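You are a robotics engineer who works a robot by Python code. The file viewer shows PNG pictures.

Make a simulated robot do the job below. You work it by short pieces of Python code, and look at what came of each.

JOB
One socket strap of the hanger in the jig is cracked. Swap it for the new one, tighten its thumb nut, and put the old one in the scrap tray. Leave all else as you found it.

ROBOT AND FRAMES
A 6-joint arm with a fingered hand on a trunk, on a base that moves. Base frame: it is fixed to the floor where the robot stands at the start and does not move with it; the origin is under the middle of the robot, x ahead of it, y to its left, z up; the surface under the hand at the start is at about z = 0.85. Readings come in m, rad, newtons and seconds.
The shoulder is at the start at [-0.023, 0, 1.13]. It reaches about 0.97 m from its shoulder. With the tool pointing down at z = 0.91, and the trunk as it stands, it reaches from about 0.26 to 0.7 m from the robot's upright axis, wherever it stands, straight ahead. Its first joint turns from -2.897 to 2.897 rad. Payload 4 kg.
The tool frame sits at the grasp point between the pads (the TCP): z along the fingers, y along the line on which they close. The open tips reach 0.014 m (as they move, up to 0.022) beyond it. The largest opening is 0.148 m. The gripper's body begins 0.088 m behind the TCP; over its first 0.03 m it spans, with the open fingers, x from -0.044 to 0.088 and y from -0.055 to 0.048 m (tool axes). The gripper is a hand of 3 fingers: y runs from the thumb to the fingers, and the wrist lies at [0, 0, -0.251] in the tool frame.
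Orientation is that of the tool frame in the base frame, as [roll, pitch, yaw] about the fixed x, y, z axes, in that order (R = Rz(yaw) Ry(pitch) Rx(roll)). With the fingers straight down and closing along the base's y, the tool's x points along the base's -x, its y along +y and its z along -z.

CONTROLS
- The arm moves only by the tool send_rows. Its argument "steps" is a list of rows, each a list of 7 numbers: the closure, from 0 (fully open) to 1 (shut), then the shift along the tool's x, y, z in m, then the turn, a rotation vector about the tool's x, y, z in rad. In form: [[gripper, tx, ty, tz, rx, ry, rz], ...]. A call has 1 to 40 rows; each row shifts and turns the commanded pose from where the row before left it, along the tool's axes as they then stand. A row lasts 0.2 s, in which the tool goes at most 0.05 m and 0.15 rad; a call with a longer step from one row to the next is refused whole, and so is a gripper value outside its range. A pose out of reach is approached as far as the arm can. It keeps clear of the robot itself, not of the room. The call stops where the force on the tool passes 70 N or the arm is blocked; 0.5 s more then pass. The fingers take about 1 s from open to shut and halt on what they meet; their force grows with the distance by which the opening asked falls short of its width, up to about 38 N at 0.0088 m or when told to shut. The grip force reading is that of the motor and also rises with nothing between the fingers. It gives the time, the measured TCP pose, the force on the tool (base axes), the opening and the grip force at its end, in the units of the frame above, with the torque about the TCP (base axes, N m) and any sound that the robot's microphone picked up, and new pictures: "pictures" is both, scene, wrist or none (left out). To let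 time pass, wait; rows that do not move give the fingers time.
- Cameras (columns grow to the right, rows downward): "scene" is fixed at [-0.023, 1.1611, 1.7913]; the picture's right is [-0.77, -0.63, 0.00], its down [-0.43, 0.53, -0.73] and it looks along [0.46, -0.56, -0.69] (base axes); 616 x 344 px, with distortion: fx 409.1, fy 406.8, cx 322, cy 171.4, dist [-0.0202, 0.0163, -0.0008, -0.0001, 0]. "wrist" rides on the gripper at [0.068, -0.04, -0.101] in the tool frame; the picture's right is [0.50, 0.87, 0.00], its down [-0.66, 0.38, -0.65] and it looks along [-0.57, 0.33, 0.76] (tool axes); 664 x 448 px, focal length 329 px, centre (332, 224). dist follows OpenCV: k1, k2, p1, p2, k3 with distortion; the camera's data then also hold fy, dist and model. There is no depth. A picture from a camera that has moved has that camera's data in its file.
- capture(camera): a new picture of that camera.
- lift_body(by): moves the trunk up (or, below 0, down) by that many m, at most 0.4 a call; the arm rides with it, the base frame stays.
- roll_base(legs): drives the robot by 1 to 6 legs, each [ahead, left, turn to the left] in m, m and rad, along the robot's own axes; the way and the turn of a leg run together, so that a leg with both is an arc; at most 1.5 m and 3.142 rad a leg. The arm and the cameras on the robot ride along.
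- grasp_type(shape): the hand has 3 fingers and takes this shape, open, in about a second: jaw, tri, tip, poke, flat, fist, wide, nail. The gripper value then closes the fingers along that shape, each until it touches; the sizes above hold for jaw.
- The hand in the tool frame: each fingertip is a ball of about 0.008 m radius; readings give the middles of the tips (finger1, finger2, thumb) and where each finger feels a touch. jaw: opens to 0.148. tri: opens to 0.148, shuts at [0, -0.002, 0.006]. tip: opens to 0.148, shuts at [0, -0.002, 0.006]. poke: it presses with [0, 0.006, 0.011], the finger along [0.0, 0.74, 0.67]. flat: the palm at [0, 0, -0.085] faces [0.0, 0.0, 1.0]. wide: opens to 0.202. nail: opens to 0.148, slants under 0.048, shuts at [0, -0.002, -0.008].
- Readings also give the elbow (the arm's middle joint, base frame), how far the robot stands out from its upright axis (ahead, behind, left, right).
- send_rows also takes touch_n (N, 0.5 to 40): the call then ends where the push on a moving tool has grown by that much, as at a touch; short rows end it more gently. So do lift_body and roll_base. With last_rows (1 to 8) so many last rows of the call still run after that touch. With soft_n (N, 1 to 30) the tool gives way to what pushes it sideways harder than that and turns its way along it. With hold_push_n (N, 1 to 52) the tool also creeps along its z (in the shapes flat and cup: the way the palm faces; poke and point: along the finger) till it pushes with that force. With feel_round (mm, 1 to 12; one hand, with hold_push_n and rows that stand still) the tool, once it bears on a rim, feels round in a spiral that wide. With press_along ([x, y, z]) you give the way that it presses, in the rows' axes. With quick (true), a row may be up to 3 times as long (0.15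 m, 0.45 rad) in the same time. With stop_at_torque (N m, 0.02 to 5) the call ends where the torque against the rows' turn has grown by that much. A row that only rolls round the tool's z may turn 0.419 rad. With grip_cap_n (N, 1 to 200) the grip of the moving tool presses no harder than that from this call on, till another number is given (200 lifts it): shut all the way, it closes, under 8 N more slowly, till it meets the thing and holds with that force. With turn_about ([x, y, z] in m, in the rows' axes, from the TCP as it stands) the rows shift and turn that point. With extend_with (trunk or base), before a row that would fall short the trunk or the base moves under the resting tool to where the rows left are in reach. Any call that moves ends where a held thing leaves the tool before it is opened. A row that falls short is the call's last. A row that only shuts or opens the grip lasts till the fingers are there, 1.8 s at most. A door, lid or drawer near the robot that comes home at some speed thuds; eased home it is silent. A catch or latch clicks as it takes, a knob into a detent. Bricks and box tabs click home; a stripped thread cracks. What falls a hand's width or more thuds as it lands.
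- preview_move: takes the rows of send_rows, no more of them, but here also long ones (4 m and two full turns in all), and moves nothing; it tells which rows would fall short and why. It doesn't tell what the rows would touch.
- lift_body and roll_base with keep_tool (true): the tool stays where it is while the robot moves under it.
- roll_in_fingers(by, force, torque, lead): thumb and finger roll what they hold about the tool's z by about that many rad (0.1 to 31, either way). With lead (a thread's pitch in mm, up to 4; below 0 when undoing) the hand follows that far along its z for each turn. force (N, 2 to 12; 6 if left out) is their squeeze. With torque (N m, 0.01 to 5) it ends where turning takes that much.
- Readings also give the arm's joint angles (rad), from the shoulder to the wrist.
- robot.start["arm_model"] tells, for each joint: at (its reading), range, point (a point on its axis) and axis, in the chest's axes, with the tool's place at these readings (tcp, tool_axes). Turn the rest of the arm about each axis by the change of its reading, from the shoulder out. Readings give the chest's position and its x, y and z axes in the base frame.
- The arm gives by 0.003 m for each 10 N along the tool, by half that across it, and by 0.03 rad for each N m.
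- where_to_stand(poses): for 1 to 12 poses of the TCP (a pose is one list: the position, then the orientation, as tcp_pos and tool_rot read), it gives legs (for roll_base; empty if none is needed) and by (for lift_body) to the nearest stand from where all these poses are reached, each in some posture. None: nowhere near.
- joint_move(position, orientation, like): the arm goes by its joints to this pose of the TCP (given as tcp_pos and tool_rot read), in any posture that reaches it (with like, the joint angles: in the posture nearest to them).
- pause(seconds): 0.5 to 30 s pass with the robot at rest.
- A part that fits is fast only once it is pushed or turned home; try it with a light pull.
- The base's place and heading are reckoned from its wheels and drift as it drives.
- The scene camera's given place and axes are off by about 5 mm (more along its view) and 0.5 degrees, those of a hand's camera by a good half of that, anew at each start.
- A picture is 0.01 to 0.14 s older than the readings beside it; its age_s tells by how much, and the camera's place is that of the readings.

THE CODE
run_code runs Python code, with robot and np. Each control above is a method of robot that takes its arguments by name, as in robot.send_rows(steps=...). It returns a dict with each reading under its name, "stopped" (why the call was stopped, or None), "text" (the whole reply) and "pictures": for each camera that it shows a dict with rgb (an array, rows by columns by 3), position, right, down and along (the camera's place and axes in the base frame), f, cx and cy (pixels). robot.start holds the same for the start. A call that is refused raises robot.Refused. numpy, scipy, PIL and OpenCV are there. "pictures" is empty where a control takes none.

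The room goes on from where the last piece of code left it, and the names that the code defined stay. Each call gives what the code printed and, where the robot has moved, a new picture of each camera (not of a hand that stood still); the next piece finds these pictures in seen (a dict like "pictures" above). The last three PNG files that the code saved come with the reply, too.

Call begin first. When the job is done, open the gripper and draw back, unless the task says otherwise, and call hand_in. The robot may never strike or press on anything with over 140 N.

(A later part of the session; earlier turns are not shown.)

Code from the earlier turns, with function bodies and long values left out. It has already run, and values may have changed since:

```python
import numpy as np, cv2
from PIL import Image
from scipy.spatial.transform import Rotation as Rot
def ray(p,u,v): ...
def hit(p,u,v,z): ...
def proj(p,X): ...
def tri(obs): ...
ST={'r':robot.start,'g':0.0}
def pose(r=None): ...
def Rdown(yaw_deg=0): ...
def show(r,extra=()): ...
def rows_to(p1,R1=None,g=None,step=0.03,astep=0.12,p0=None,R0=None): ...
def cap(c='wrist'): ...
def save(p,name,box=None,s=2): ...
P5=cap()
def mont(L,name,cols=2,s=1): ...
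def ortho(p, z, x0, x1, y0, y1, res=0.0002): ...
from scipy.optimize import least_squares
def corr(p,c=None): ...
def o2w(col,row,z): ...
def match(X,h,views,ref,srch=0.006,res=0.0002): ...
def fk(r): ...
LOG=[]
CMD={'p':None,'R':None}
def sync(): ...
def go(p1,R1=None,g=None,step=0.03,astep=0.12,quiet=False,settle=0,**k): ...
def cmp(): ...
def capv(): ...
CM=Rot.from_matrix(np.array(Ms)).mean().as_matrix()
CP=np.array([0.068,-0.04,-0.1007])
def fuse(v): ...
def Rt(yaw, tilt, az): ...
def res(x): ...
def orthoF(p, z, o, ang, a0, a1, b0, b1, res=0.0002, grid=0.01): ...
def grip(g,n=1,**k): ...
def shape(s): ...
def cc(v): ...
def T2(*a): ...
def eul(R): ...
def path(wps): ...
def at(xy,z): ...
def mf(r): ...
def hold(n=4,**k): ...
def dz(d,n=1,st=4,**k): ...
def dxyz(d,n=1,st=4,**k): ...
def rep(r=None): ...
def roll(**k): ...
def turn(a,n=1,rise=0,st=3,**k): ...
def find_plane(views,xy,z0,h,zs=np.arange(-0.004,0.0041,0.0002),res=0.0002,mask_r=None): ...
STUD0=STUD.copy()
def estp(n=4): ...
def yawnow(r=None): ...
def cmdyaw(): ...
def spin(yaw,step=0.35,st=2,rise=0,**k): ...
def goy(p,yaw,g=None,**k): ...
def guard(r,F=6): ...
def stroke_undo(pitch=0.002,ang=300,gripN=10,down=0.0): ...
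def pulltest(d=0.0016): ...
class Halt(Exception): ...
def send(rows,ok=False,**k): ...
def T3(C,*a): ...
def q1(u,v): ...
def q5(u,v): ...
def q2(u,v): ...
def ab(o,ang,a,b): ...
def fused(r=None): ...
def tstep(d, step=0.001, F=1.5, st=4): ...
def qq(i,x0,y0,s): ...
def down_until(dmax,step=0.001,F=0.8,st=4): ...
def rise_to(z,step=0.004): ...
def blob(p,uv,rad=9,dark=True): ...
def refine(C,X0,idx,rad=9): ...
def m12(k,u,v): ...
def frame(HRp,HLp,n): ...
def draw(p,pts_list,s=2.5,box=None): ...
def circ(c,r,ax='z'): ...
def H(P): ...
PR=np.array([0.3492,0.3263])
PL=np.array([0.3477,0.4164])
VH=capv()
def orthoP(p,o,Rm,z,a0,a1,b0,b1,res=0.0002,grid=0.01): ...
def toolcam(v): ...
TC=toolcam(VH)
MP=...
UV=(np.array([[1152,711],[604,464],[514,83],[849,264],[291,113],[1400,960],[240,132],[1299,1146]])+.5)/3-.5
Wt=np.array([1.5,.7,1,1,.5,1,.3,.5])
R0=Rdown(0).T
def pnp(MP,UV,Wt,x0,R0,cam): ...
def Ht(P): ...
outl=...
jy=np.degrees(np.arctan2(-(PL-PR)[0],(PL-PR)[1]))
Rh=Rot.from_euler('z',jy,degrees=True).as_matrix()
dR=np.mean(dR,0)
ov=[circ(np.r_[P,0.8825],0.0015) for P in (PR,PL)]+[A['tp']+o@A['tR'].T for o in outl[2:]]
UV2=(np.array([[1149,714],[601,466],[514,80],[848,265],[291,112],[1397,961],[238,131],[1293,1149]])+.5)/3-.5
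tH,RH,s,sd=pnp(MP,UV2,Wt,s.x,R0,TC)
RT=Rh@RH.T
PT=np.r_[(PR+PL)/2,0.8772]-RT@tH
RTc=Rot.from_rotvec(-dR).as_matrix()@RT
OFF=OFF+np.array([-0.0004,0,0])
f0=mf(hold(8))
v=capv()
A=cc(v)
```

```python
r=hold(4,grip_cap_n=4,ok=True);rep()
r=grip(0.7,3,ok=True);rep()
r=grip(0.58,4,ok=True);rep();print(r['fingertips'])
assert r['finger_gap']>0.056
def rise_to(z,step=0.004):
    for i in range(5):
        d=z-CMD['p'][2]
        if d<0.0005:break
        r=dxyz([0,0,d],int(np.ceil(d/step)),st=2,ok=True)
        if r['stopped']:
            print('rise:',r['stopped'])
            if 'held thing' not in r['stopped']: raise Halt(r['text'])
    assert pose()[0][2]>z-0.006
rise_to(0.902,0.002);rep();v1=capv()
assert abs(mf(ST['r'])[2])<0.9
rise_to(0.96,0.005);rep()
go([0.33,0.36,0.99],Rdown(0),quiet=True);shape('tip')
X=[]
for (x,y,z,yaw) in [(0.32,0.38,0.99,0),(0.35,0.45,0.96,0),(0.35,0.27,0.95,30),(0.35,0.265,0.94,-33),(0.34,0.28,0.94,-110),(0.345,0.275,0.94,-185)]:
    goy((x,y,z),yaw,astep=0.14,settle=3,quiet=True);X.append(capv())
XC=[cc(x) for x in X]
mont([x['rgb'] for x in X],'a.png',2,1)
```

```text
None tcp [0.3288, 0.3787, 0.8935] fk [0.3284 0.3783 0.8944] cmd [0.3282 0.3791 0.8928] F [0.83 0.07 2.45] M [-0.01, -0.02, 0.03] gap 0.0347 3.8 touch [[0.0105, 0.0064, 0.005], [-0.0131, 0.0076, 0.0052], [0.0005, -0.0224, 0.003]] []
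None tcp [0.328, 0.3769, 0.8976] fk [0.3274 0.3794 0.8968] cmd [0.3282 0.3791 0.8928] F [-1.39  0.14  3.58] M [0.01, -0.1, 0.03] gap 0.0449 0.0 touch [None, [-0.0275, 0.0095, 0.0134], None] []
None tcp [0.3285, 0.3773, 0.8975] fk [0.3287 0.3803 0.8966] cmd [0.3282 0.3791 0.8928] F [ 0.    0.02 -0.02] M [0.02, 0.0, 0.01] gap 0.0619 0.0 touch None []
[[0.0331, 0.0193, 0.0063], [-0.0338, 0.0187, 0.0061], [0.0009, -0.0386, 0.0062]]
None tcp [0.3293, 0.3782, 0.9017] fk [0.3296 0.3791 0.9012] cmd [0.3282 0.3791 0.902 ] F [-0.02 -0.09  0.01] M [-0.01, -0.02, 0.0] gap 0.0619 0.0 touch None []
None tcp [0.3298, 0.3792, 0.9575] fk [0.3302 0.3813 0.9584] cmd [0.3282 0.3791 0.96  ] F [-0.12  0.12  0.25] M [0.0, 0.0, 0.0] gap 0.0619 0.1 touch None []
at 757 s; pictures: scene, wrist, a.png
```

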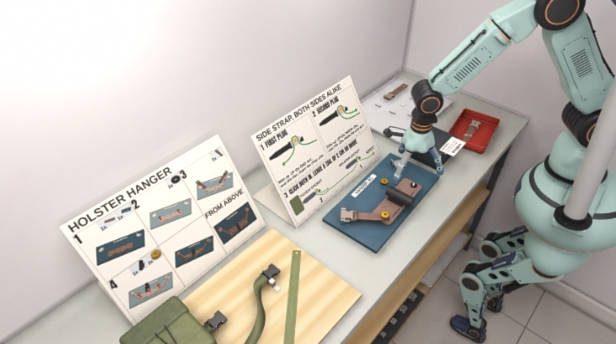

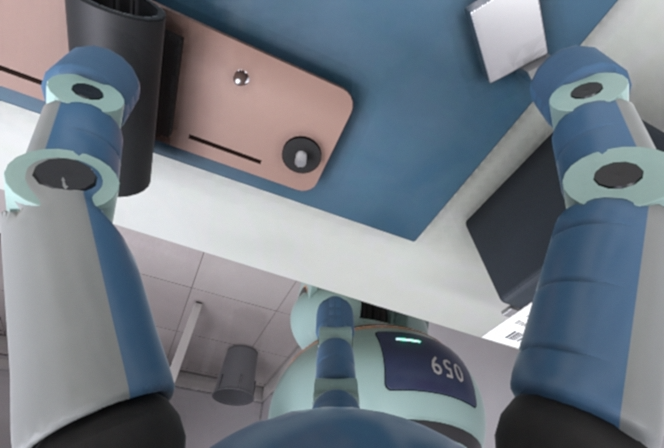

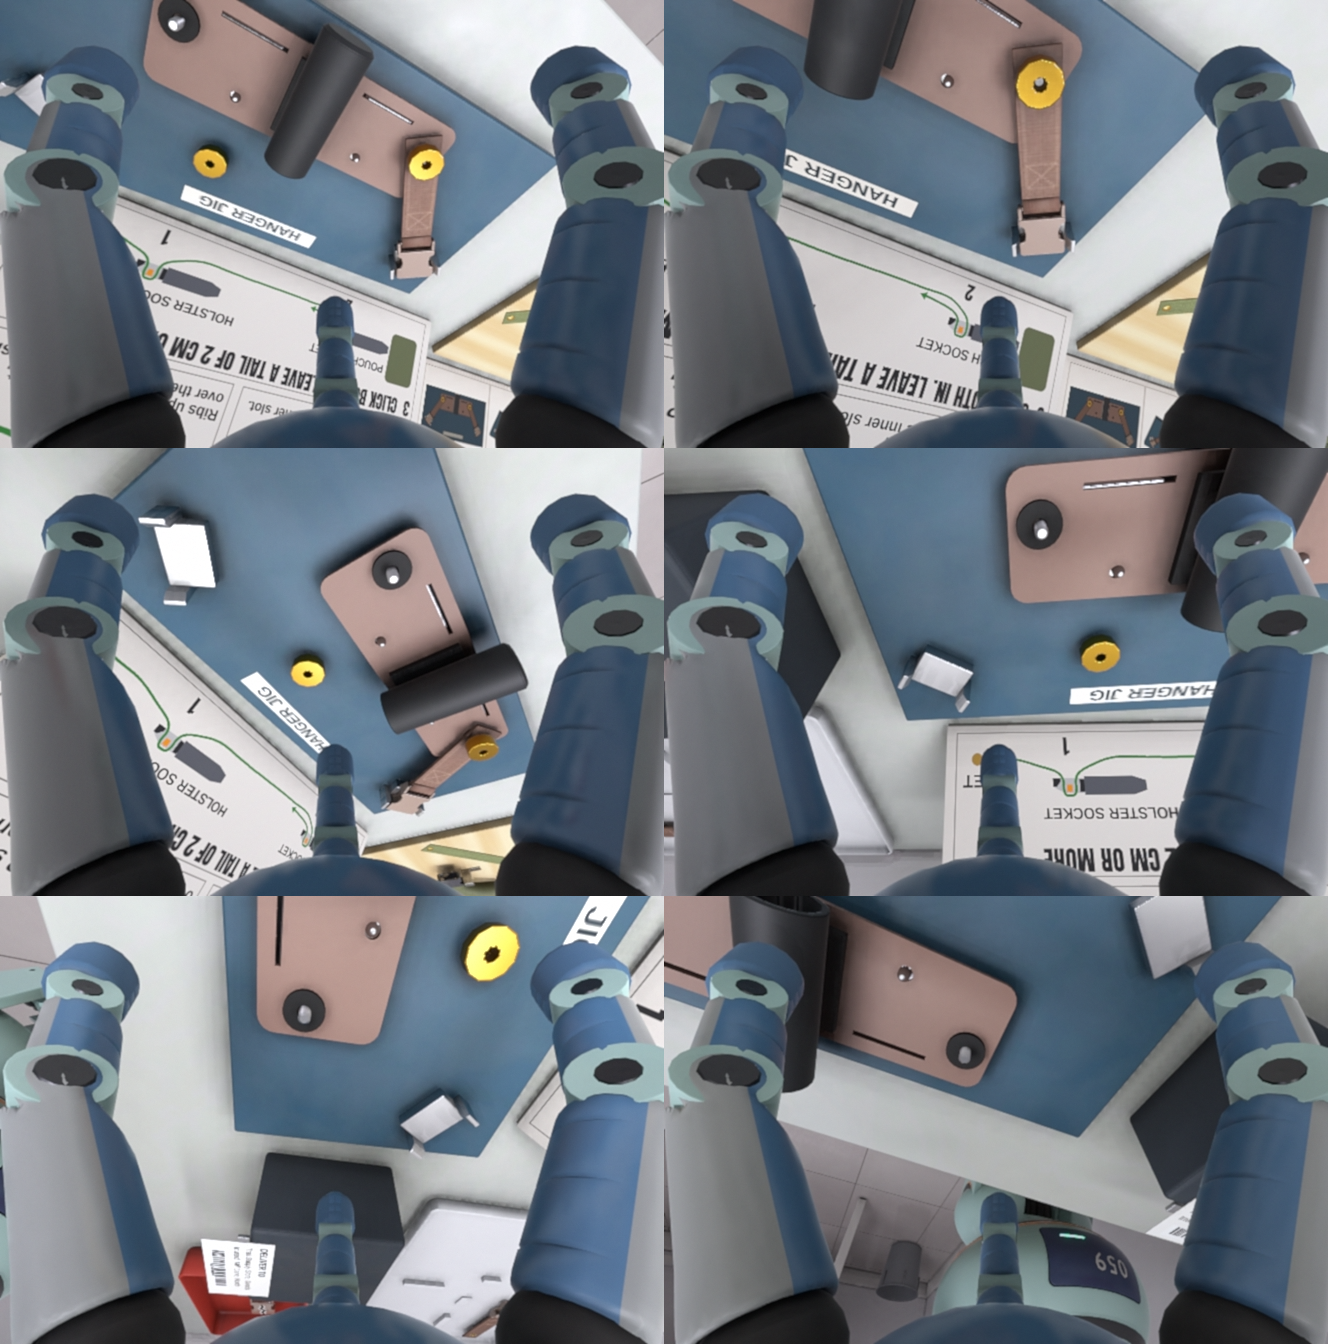

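```python
S1=np.array([0.3247,0.2853])
mont([orthoF(XC[i],0.8897,S1,0,-0.012,0.012,-0.012,0.012,0.00007,0.002) for i in (0,2,3,4,5)],'a.png',5)
mont([orthoF(XC[i],0.888,S1,-34,0.09,0.14,-0.03,0.03,0.00014,0.005) for i in (2,3,4,5)],'b.png',4)
o0=STUD0+np.array([-0.0004,0.0003])
mont([orthoF(corr(fuse(P5)),0.8835,o0,-2.3,-0.04,0.14,0.04,0.27,0.0003),orthoF(XC[1],0.8835,S1,0.95,-0.04,0.14,0.04,0.27,0.0003),orthoF(XC[0],0.8835,S1,0.95,-0.04,0.14,0.04,0.27,0.0003)],'c.png',3)
```

```text
at 757 s; pictures: a.png, b.png, c.png
```

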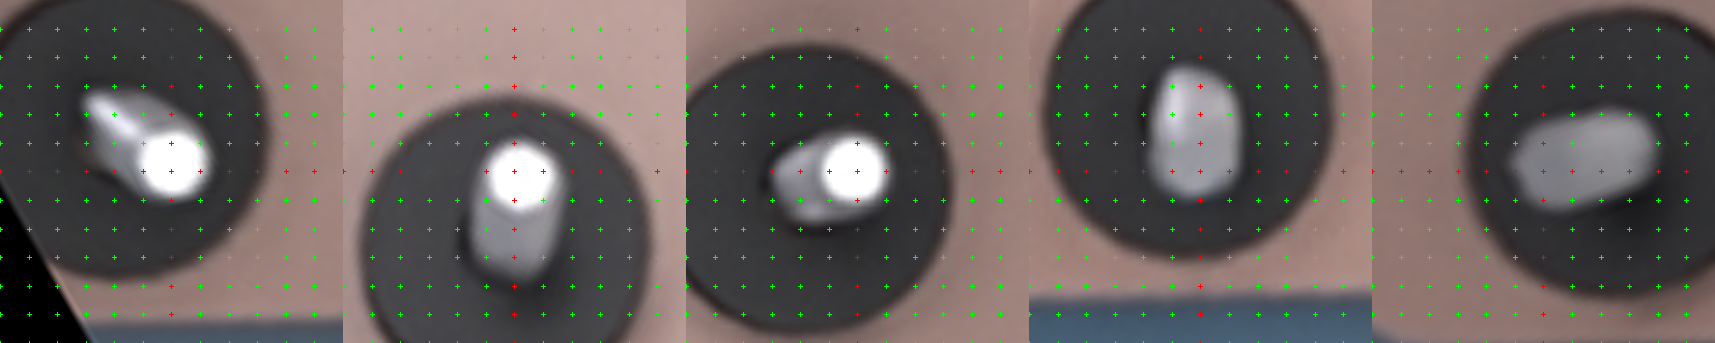

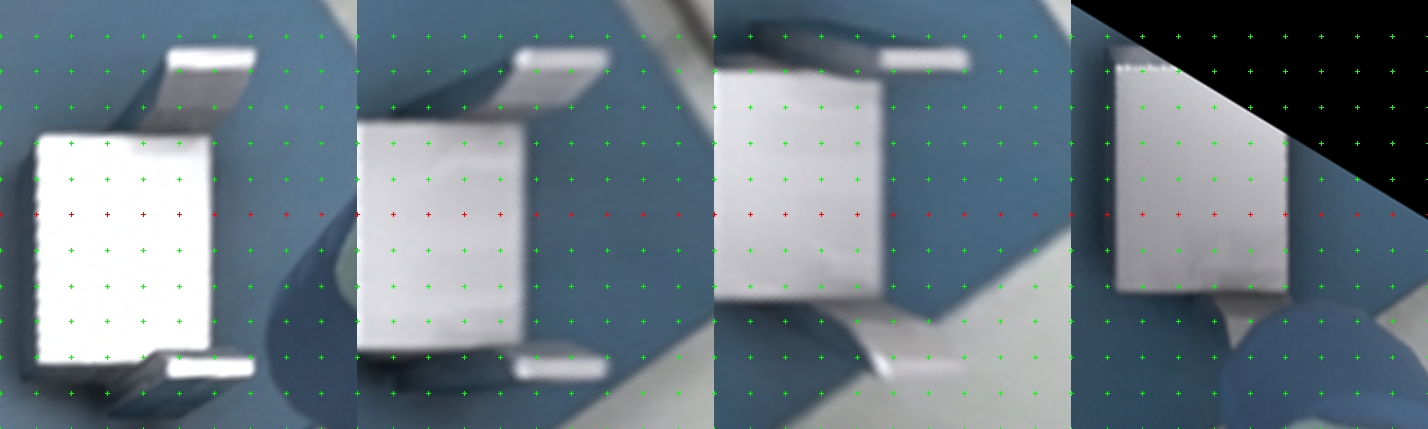

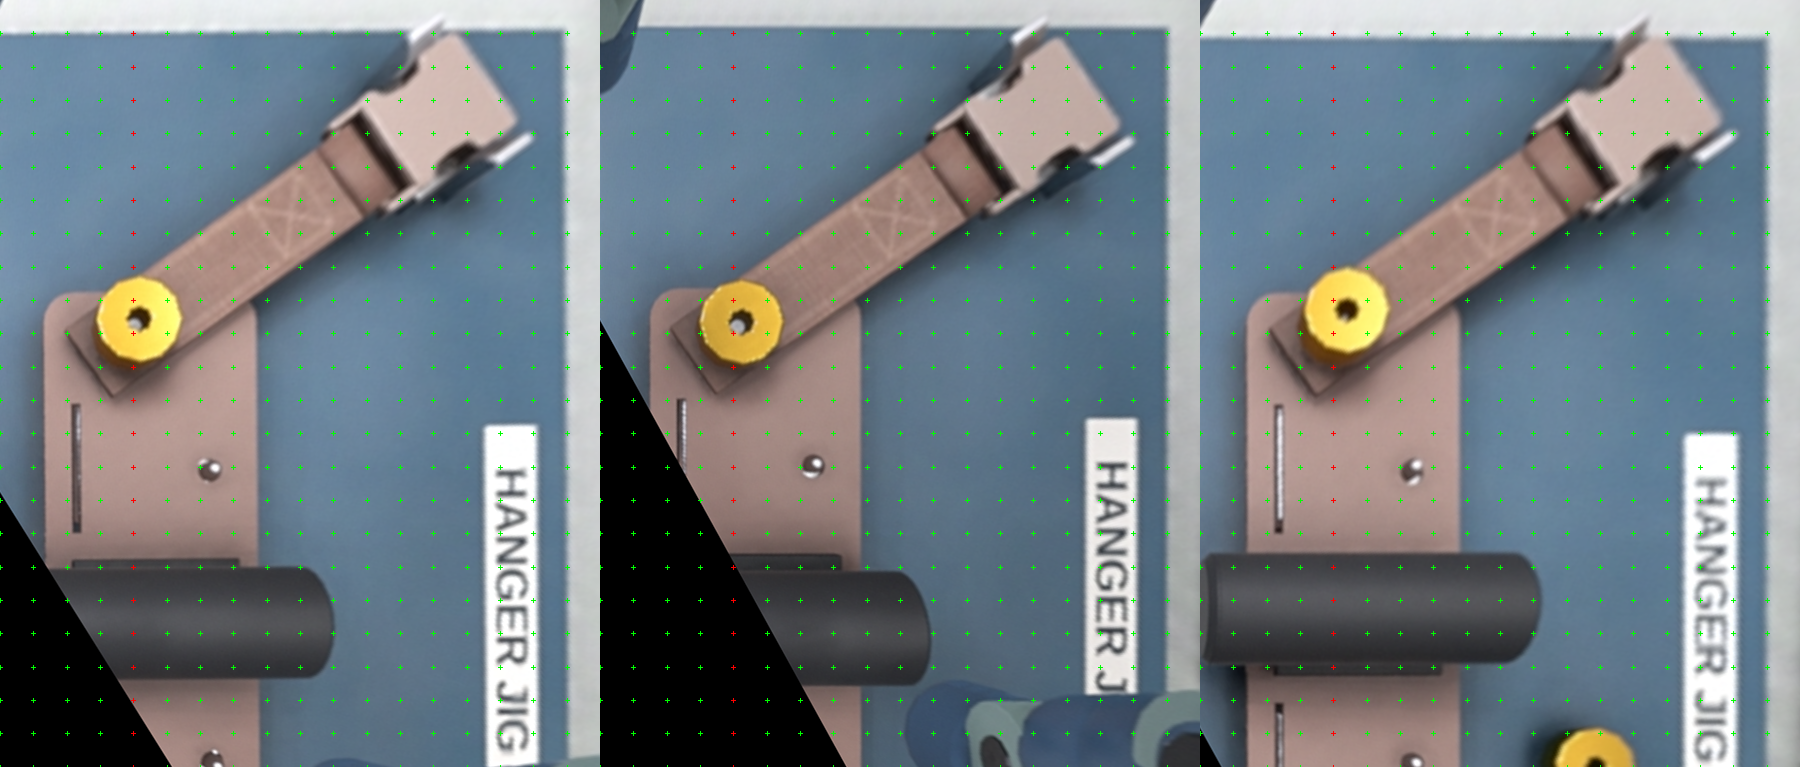

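```python
STUD=np.array([0.3247,0.2854])
for nm,(u,v),x in (('distal joint',(193,137),0.008),('distal outer',(162,130),0.008),('mid joint',(80,174),0.009),('mid outer',(22,180),0.009)):
    o,d=ray(TC,u,v);print(nm,o+d*(x-o[0])/d[0])
go([0.345,0.275,1.03],Rdown(-185),quiet=True)
spin(-91,st=0)
go([0.38,0.0,1.03],Rdown(-91),quiet=True)
shape('nail');grip(0.69,4,grip_cap_n=5)
Y=[]
go([0.58,-0.15,1.0],Rdown(-91),quiet=True)
for (x,y,z,yaw) in [(0.63,-0.17,0.93,-91),(0.635,-0.17,0.92,-30),(0.635,-0.19,0.92,20),(0.635,-0.15,0.92,-130)]:
    goy((x,y,z),yaw,step=0.02,astep=0.14,settle=3,quiet=True);cmp();Y.append(capv())
YC=[cc(x) for x in Y]
mont([x['rgb'] for x in Y],'a.png',2,1.2)
mont([orthoF(x,0.8635,(0.6637,-0.226),88.8,-0.025,0.14,-0.04,0.04) for x in YC],'b.png',2)
```

```text
distal joint [ 0.008  -0.0522 -0.0161]
distal outer [ 0.008  -0.0595 -0.0193]
mid joint [ 0.009  -0.0651 -0.0471]
mid outer [ 0.009  -0.071  -0.0537]
meas-cmd [1.4 0.4 1.1] [-1.01   -0.5754  0.6573]  fk-cmd [2.3161 2.2272 0.5481] [-0.3137 -0.2425 -0.4098]
meas-cmd [-1.4 -0.1 -1.4] [ 2.7453 -0.4303  0.0048]  fk-cmd [-0.1034  0.1882 -0.36  ] [ 3.8993 -0.4926 -0.2403]
meas-cmd [ 1.8  0.8 -2.9] [ 1.585  -2.6152  1.5277]  fk-cmd [ 2.2253  1.0859 -1.2594] [ 2.4602 -2.159   2.5453]
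meas-cmd [-0.6  1.9 -1.3] [-1.5427 -3.3952  0.3336]  fk-cmd [ 0.1683  2.7734 -1.4015] [-1.5174 -0.9866  1.2062]
at 778 s; pictures: scene, wrist, a.png, b.png
```

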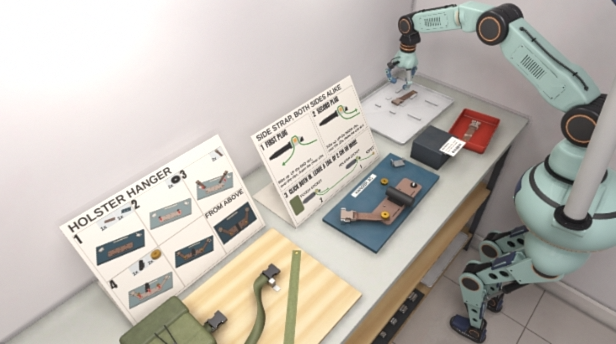

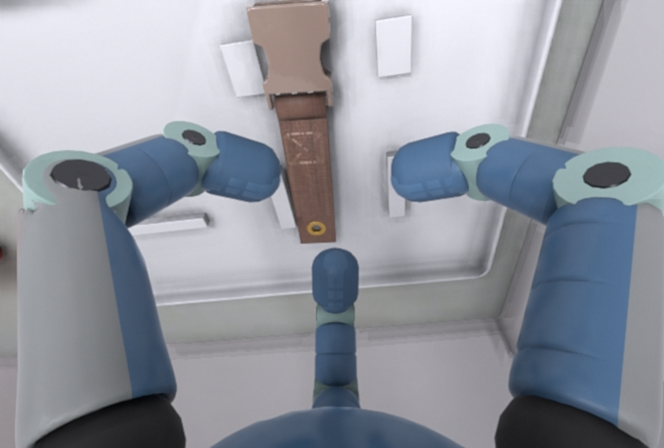

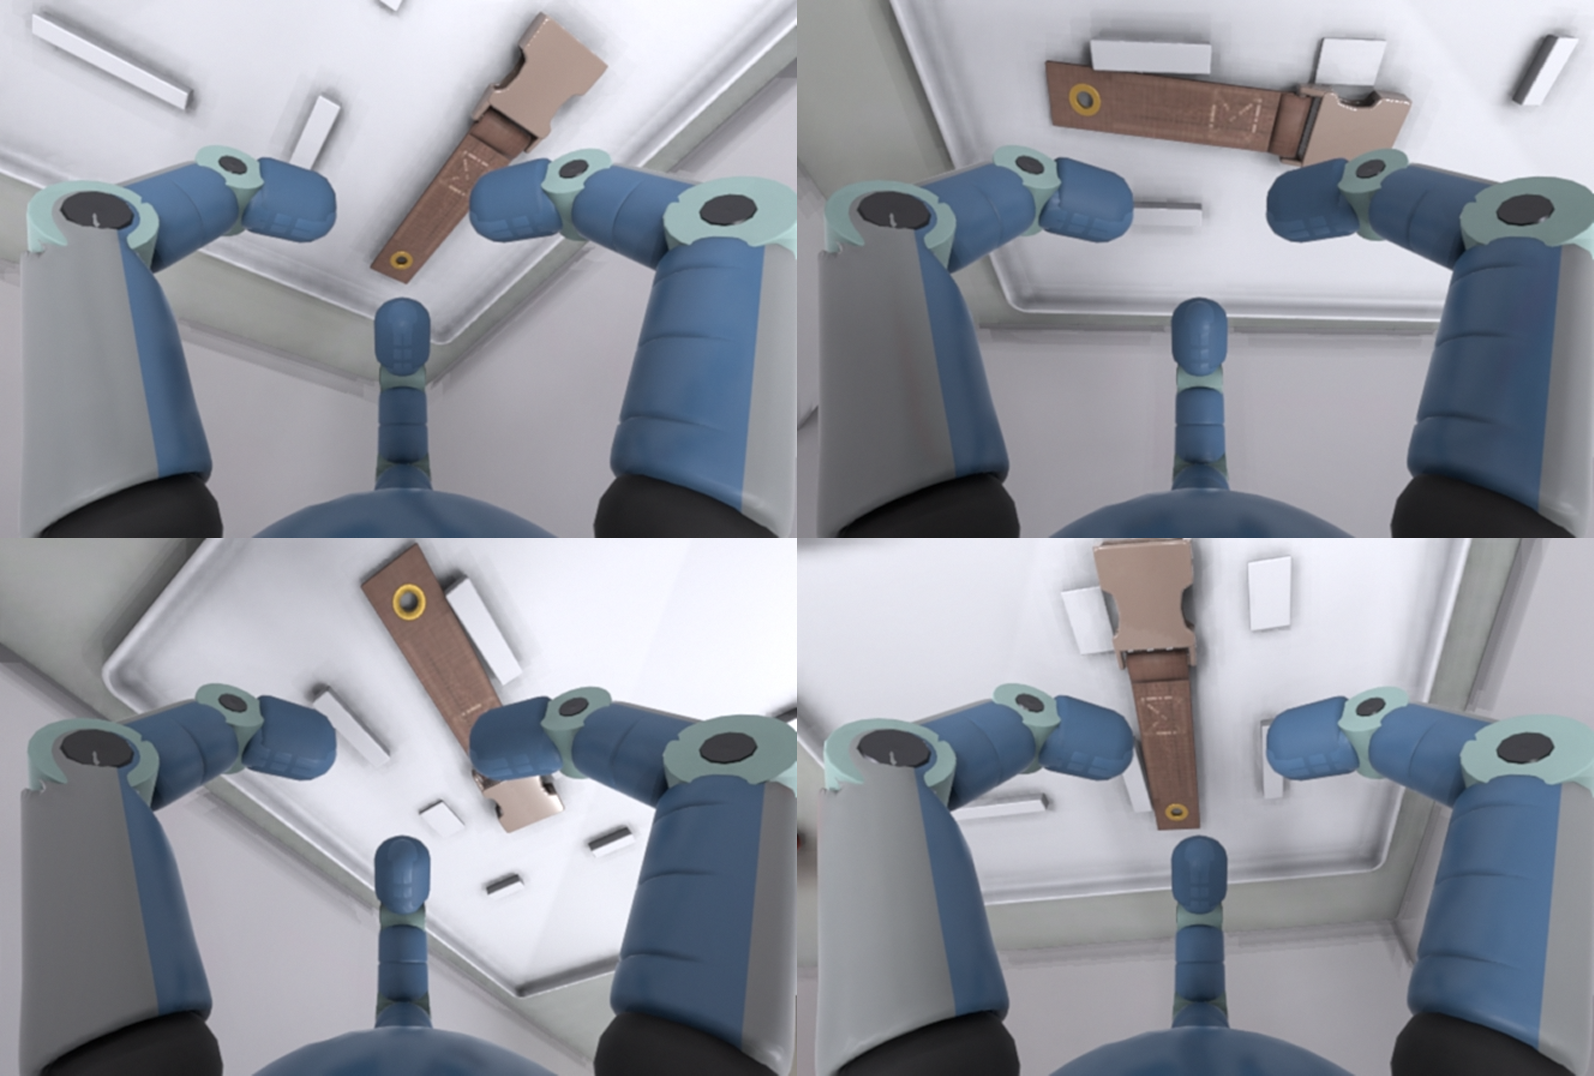

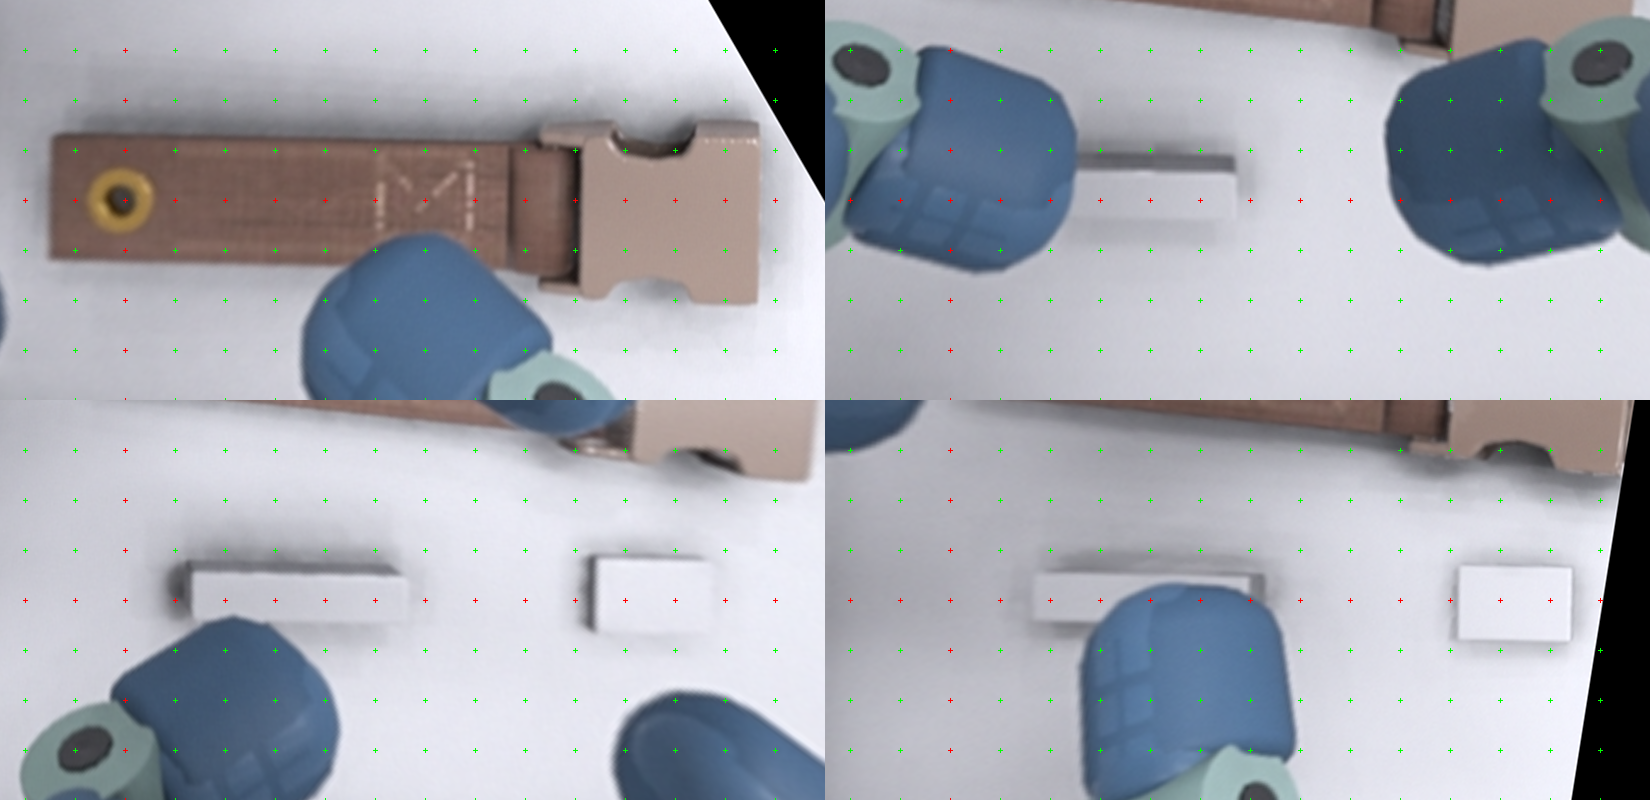

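```python
for r,p,R in LOG[-7:]:
    print(r['time'],r['stopped'],r['tcp_pos'],r['wrist_force'],r.get('touch'),r['elbow'],[l for l in r['text'].split('\n') if 'sound' in l or 'hear' in l])
v=capv();A=cc(v)
E=T3(YC,m12(1,1084,100),m12(2,408,602),m12(3,1176,811));print('eye',E)
Sx=T3(YC,m12(1,1237,114),m12(3,1162,714));print('stitch',Sx)
mont([orthoF(x,0.8615,(0.6637,-0.226),88.8,-0.03,0.15,-0.02,0.09,0.00022) for x in YC[1:]+[A]],'b.png',2)
save(cap('scene'),'a.png',(350,60,470,160),9)
```

```text
766.0 None [0.3811, -0.0009, 1.0293] [-0.5, 0.0, -0.3] None [0.1006, 0.0017, 1.4883] []
768.3 None [0.5788, -0.1485, 1.0006] [0.6, -0.3, -0.2] None [0.2597, -0.0642, 1.3652] []
769.9 None [0.6314, -0.1696, 0.9311] [-0.2, -0.2, 0.1] None [0.3145, -0.0787, 1.2834] []
772.2 None [0.6336, -0.1701, 0.9186] [0.4, -0.1, 0.1] None [0.313, -0.0829, 1.2718] []
774.3 None [0.6368, -0.1892, 0.9171] [-0.2, -0.2, -0.1] None [0.3155, -0.0944, 1.2647] []
776.4 None [0.6352, -0.1901, 0.9198] [0.4, -0.3, 0.3] None [0.3157, -0.0938, 1.267] []
777.7 None [0.6344, -0.1481, 0.9187] [0.3, 0.7, 0.6] None [0.3122, -0.0705, 1.2828] []
eye (array([ 0.6111, -0.2156,  0.8576]), [0.00057, 0.00052, 0.00092])
stitch (array([ 0.6167, -0.1545,  0.8595]), [0.00017, 0.00017])
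at 778 s; pictures: b.png, a.png
```

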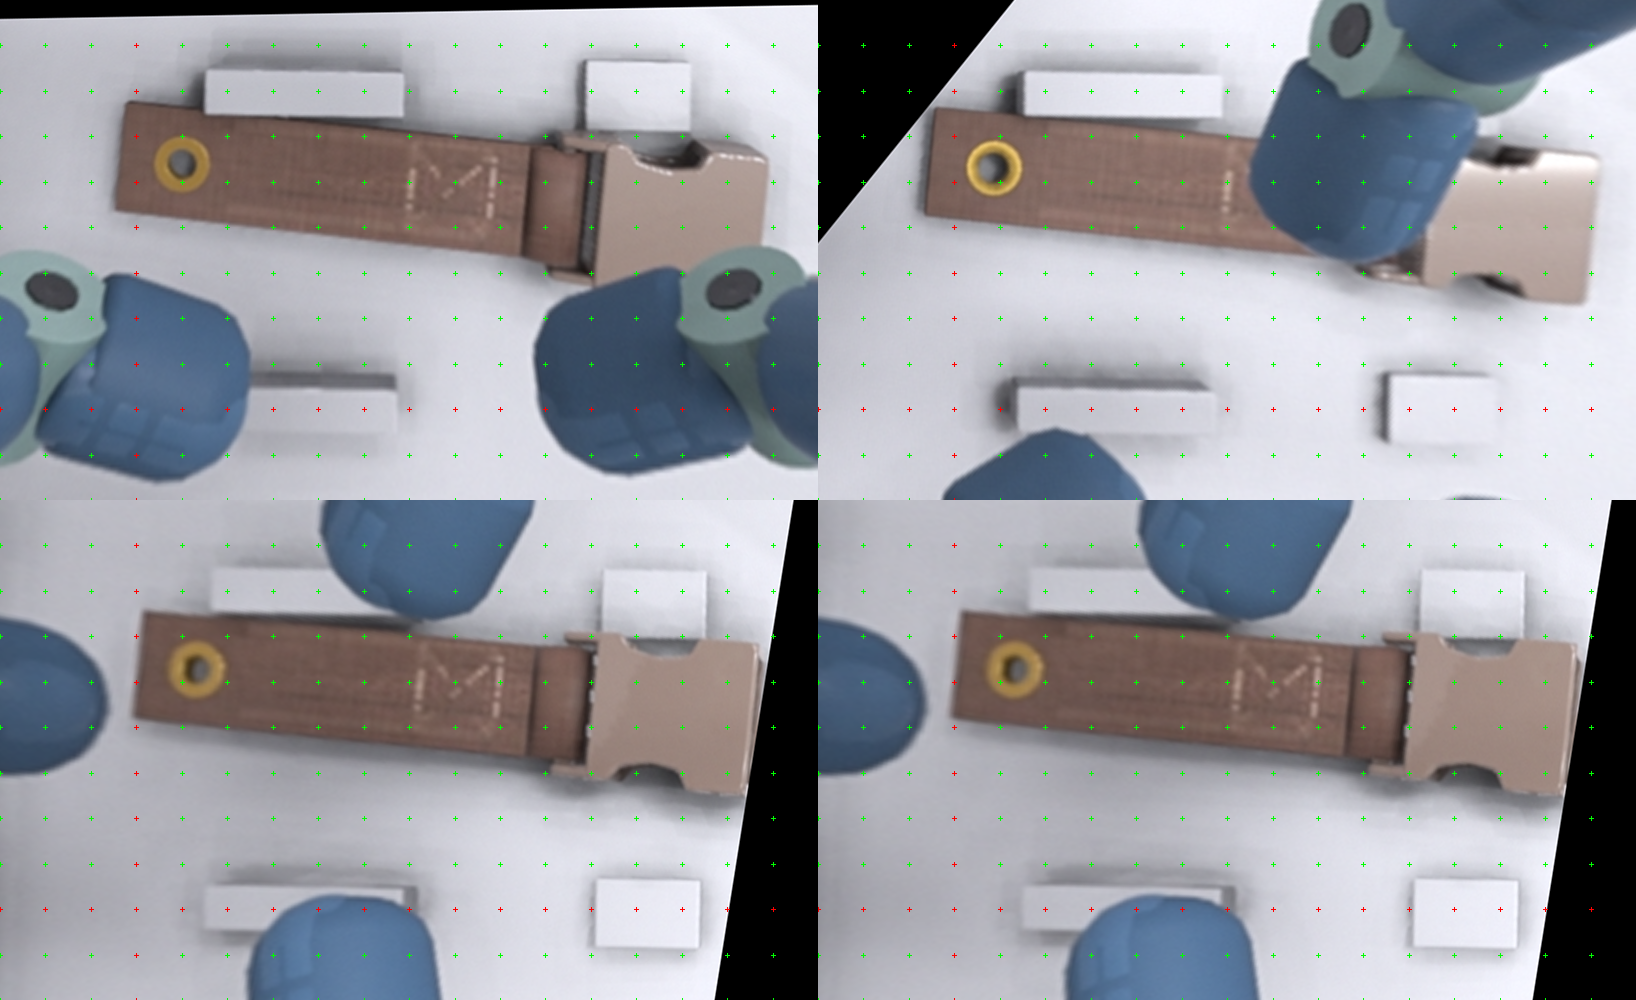

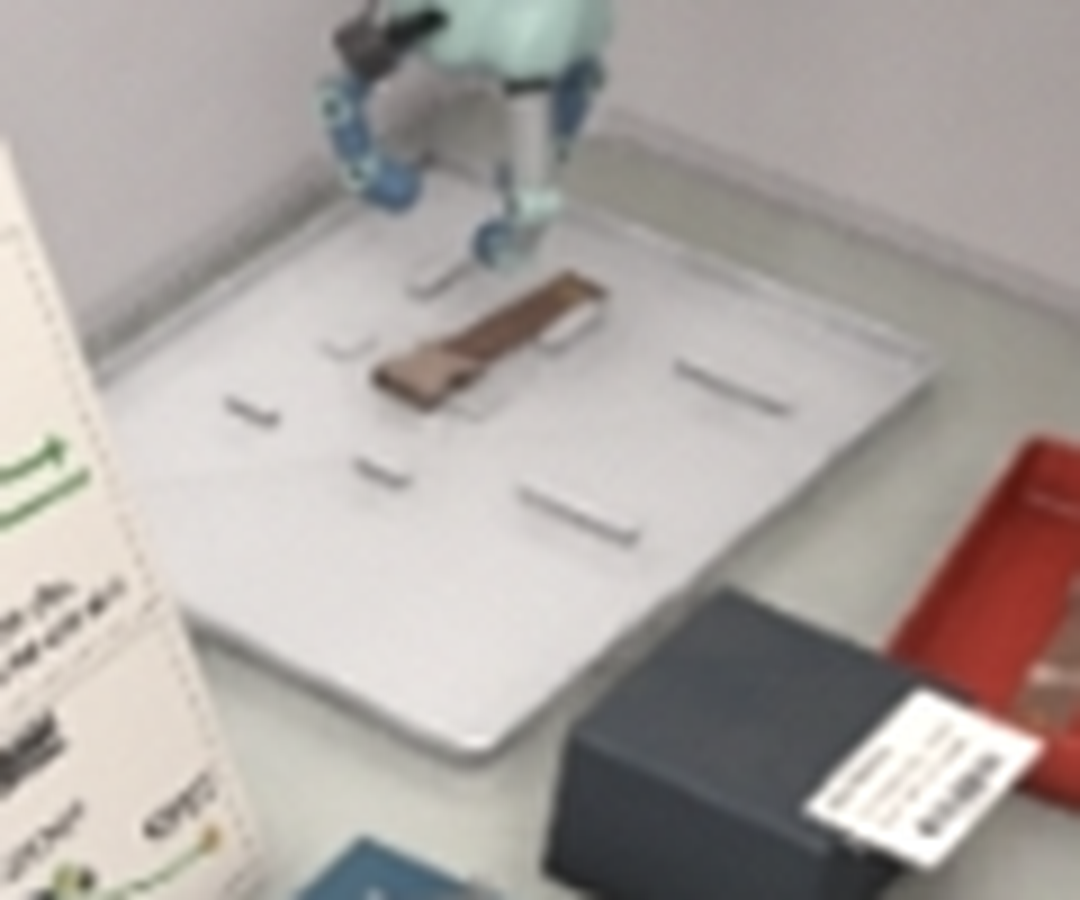

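```python
ang=84.3;G=ab(E[0],ang,0.060,-0.010);print(G)
pv=robot.preview_move(steps=path([(np.r_[G,0.91],Rdown(ang-180)),(np.r_[G,0.852],Rdown(ang-180))]))['text'];print(pv);assert 'every row is in reach' in pv
OFF=np.zeros(3)
go(at(G,0.915),Rdown(ang-180),step=0.015,astep=0.1,settle=2,quiet=True)
for z in (0.90,0.89,0.882): go(at(G,z),Rdown(ang-180),step=0.004,settle=3,quiet=True)
OFF=-estp(3);print(OFF)
go(at(G,0.874),Rdown(ang-180),step=0.003,settle=4,quiet=True);rep();print(ST['r']['fingertips'])
v=capv();A=cc(v)
tips=[A['tp']+A['tR']@np.array(t) for t in ST['r']['fingertips']]
Image.fromarray(draw(A,[circ([t[0],t[1],0.859],0.0075) for t in tips],2)).save('a.png')
Image.fromarray(orthoF(A,0.859,E[0][:2],ang,-0.03,0.14,-0.05,0.05,0.00013)).save('b.png')
```

```text
[ 0.627  -0.1568]
every row is in reach
fingertips at the last pose, as now bent (base frame): [[0.645, -0.133, 0.859], [0.64, -0.186, 0.859], [0.597, -0.154, 0.859]]
[-0.0006 -0.0005  0.0002]
None tcp [0.6275, -0.1573, 0.8746] fk [ 0.6276 -0.1556  0.8735] cmd [ 0.6264 -0.1574  0.8742] F [0.06 0.16 0.08] M [-0.04, -0.02, -0.03] gap 0.0474 0.1 touch None []
[[0.0259, 0.0148, -0.0075], [-0.0266, 0.0149, -0.0083], [0.0001, -0.0306, -0.008]]
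at 785 s; pictures: scene, wrist, a.png, b.png
```

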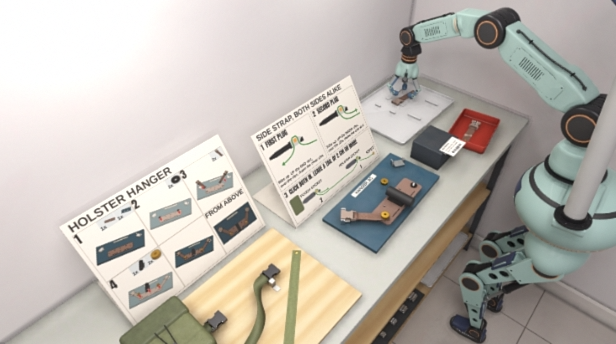

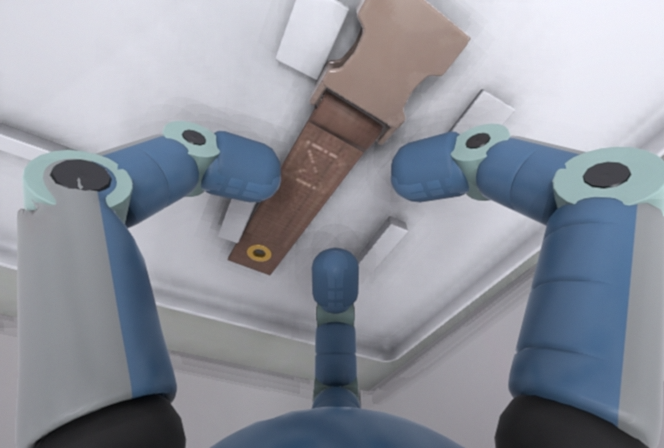

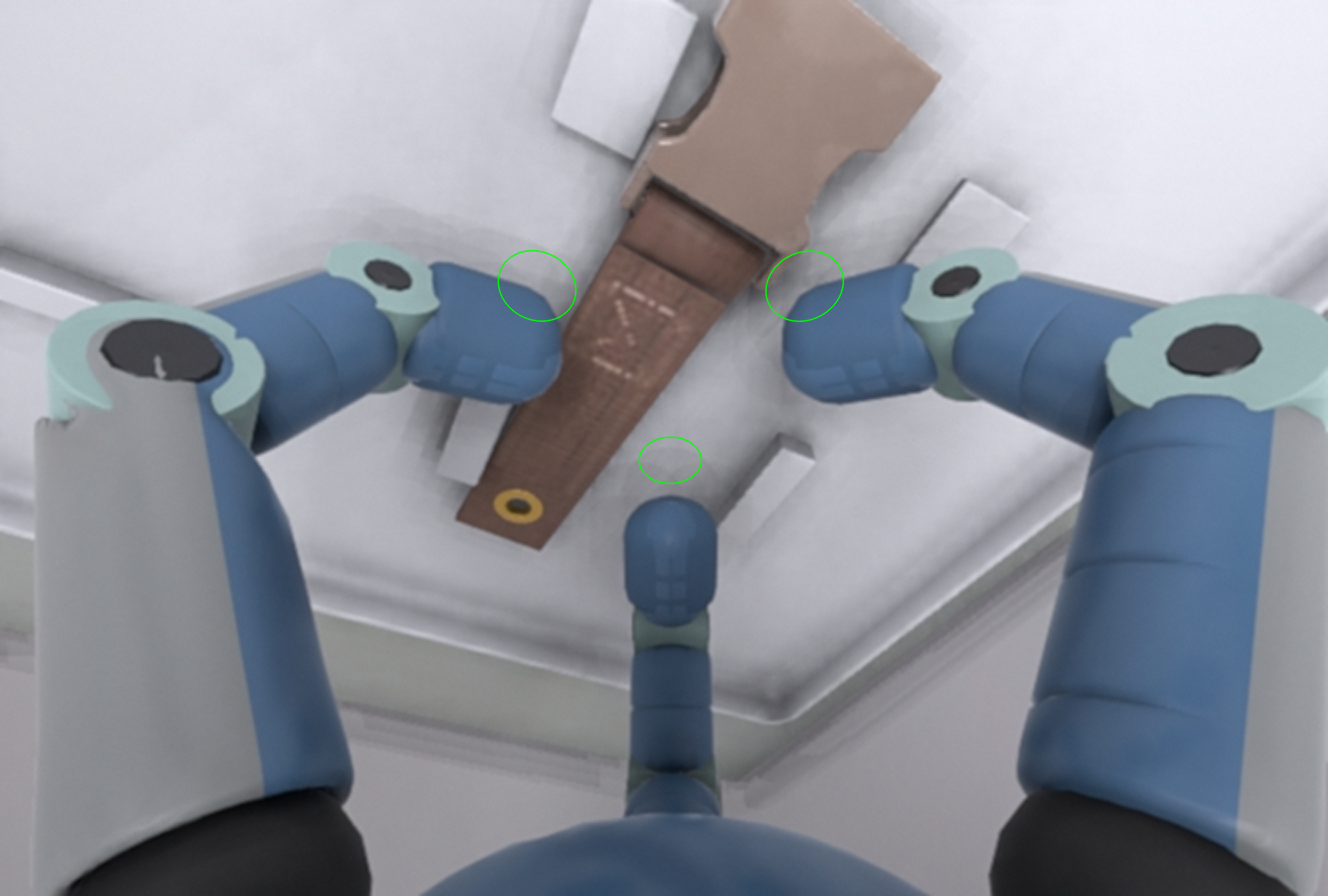

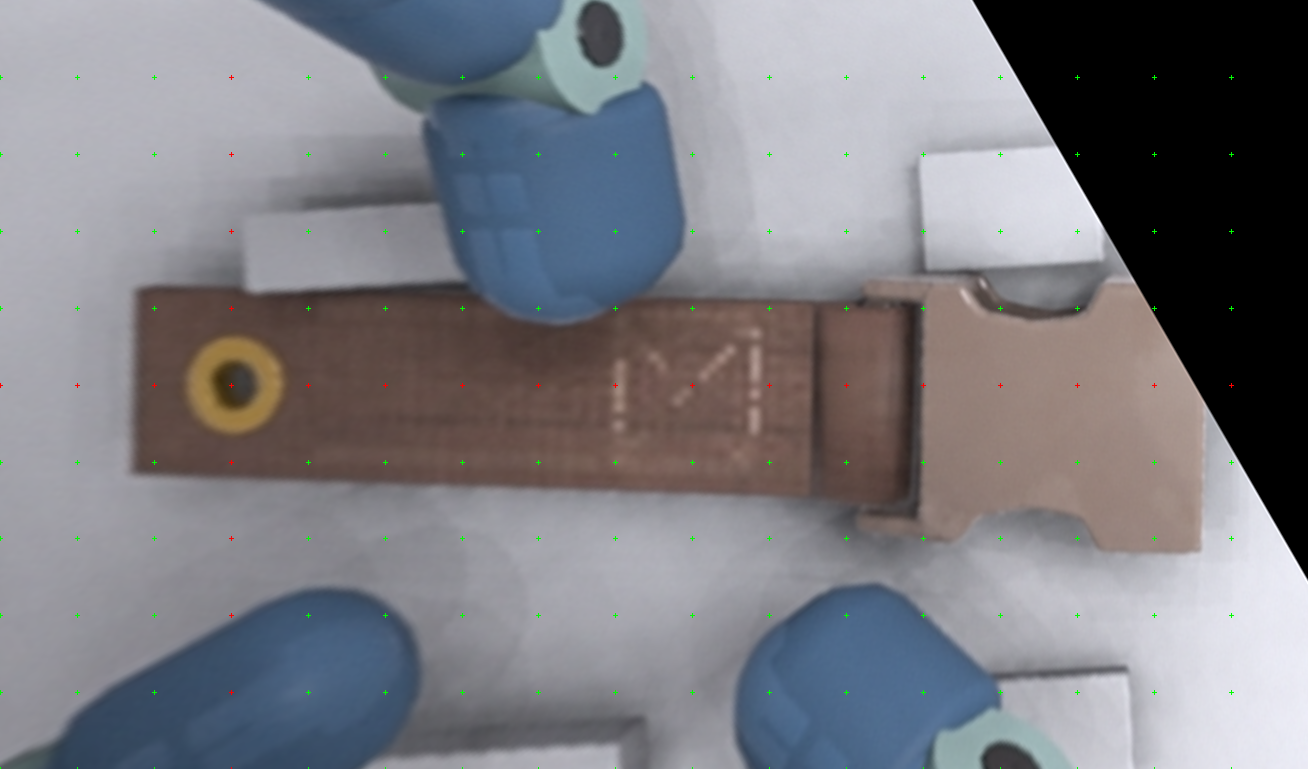

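```python
G=ab(E[0],ang,0.0595,-0.0113);ang=83.2
go(at(G,0.868),Rdown(ang-180),step=0.002,astep=0.01,settle=3,quiet=True)
r=tstep(-0.018,0.001,F=1.0);print(r['fingertips'])
v=capv();save(v,'a.png',(150,0,520,330),3.6)
```

```text
contact after 14 of 18
None tcp [0.6285, -0.1589, 0.8541] fk [ 0.6293 -0.1581  0.8546] cmd [ 0.6276 -0.158   0.8542] F [-0.06 -0.03  0.79] M [0.0, -0.05, 0.02] gap 0.0474 0.0 touch [[0.0231, 0.0121, 0.0005], [-0.024, 0.012, 0.0002], None] []
[[0.0267, 0.0151, -0.0088], [-0.0266, 0.0149, -0.0083], [0.0001, -0.0306, -0.008]]
at 802 s; pictures: scene, wrist, a.png
```

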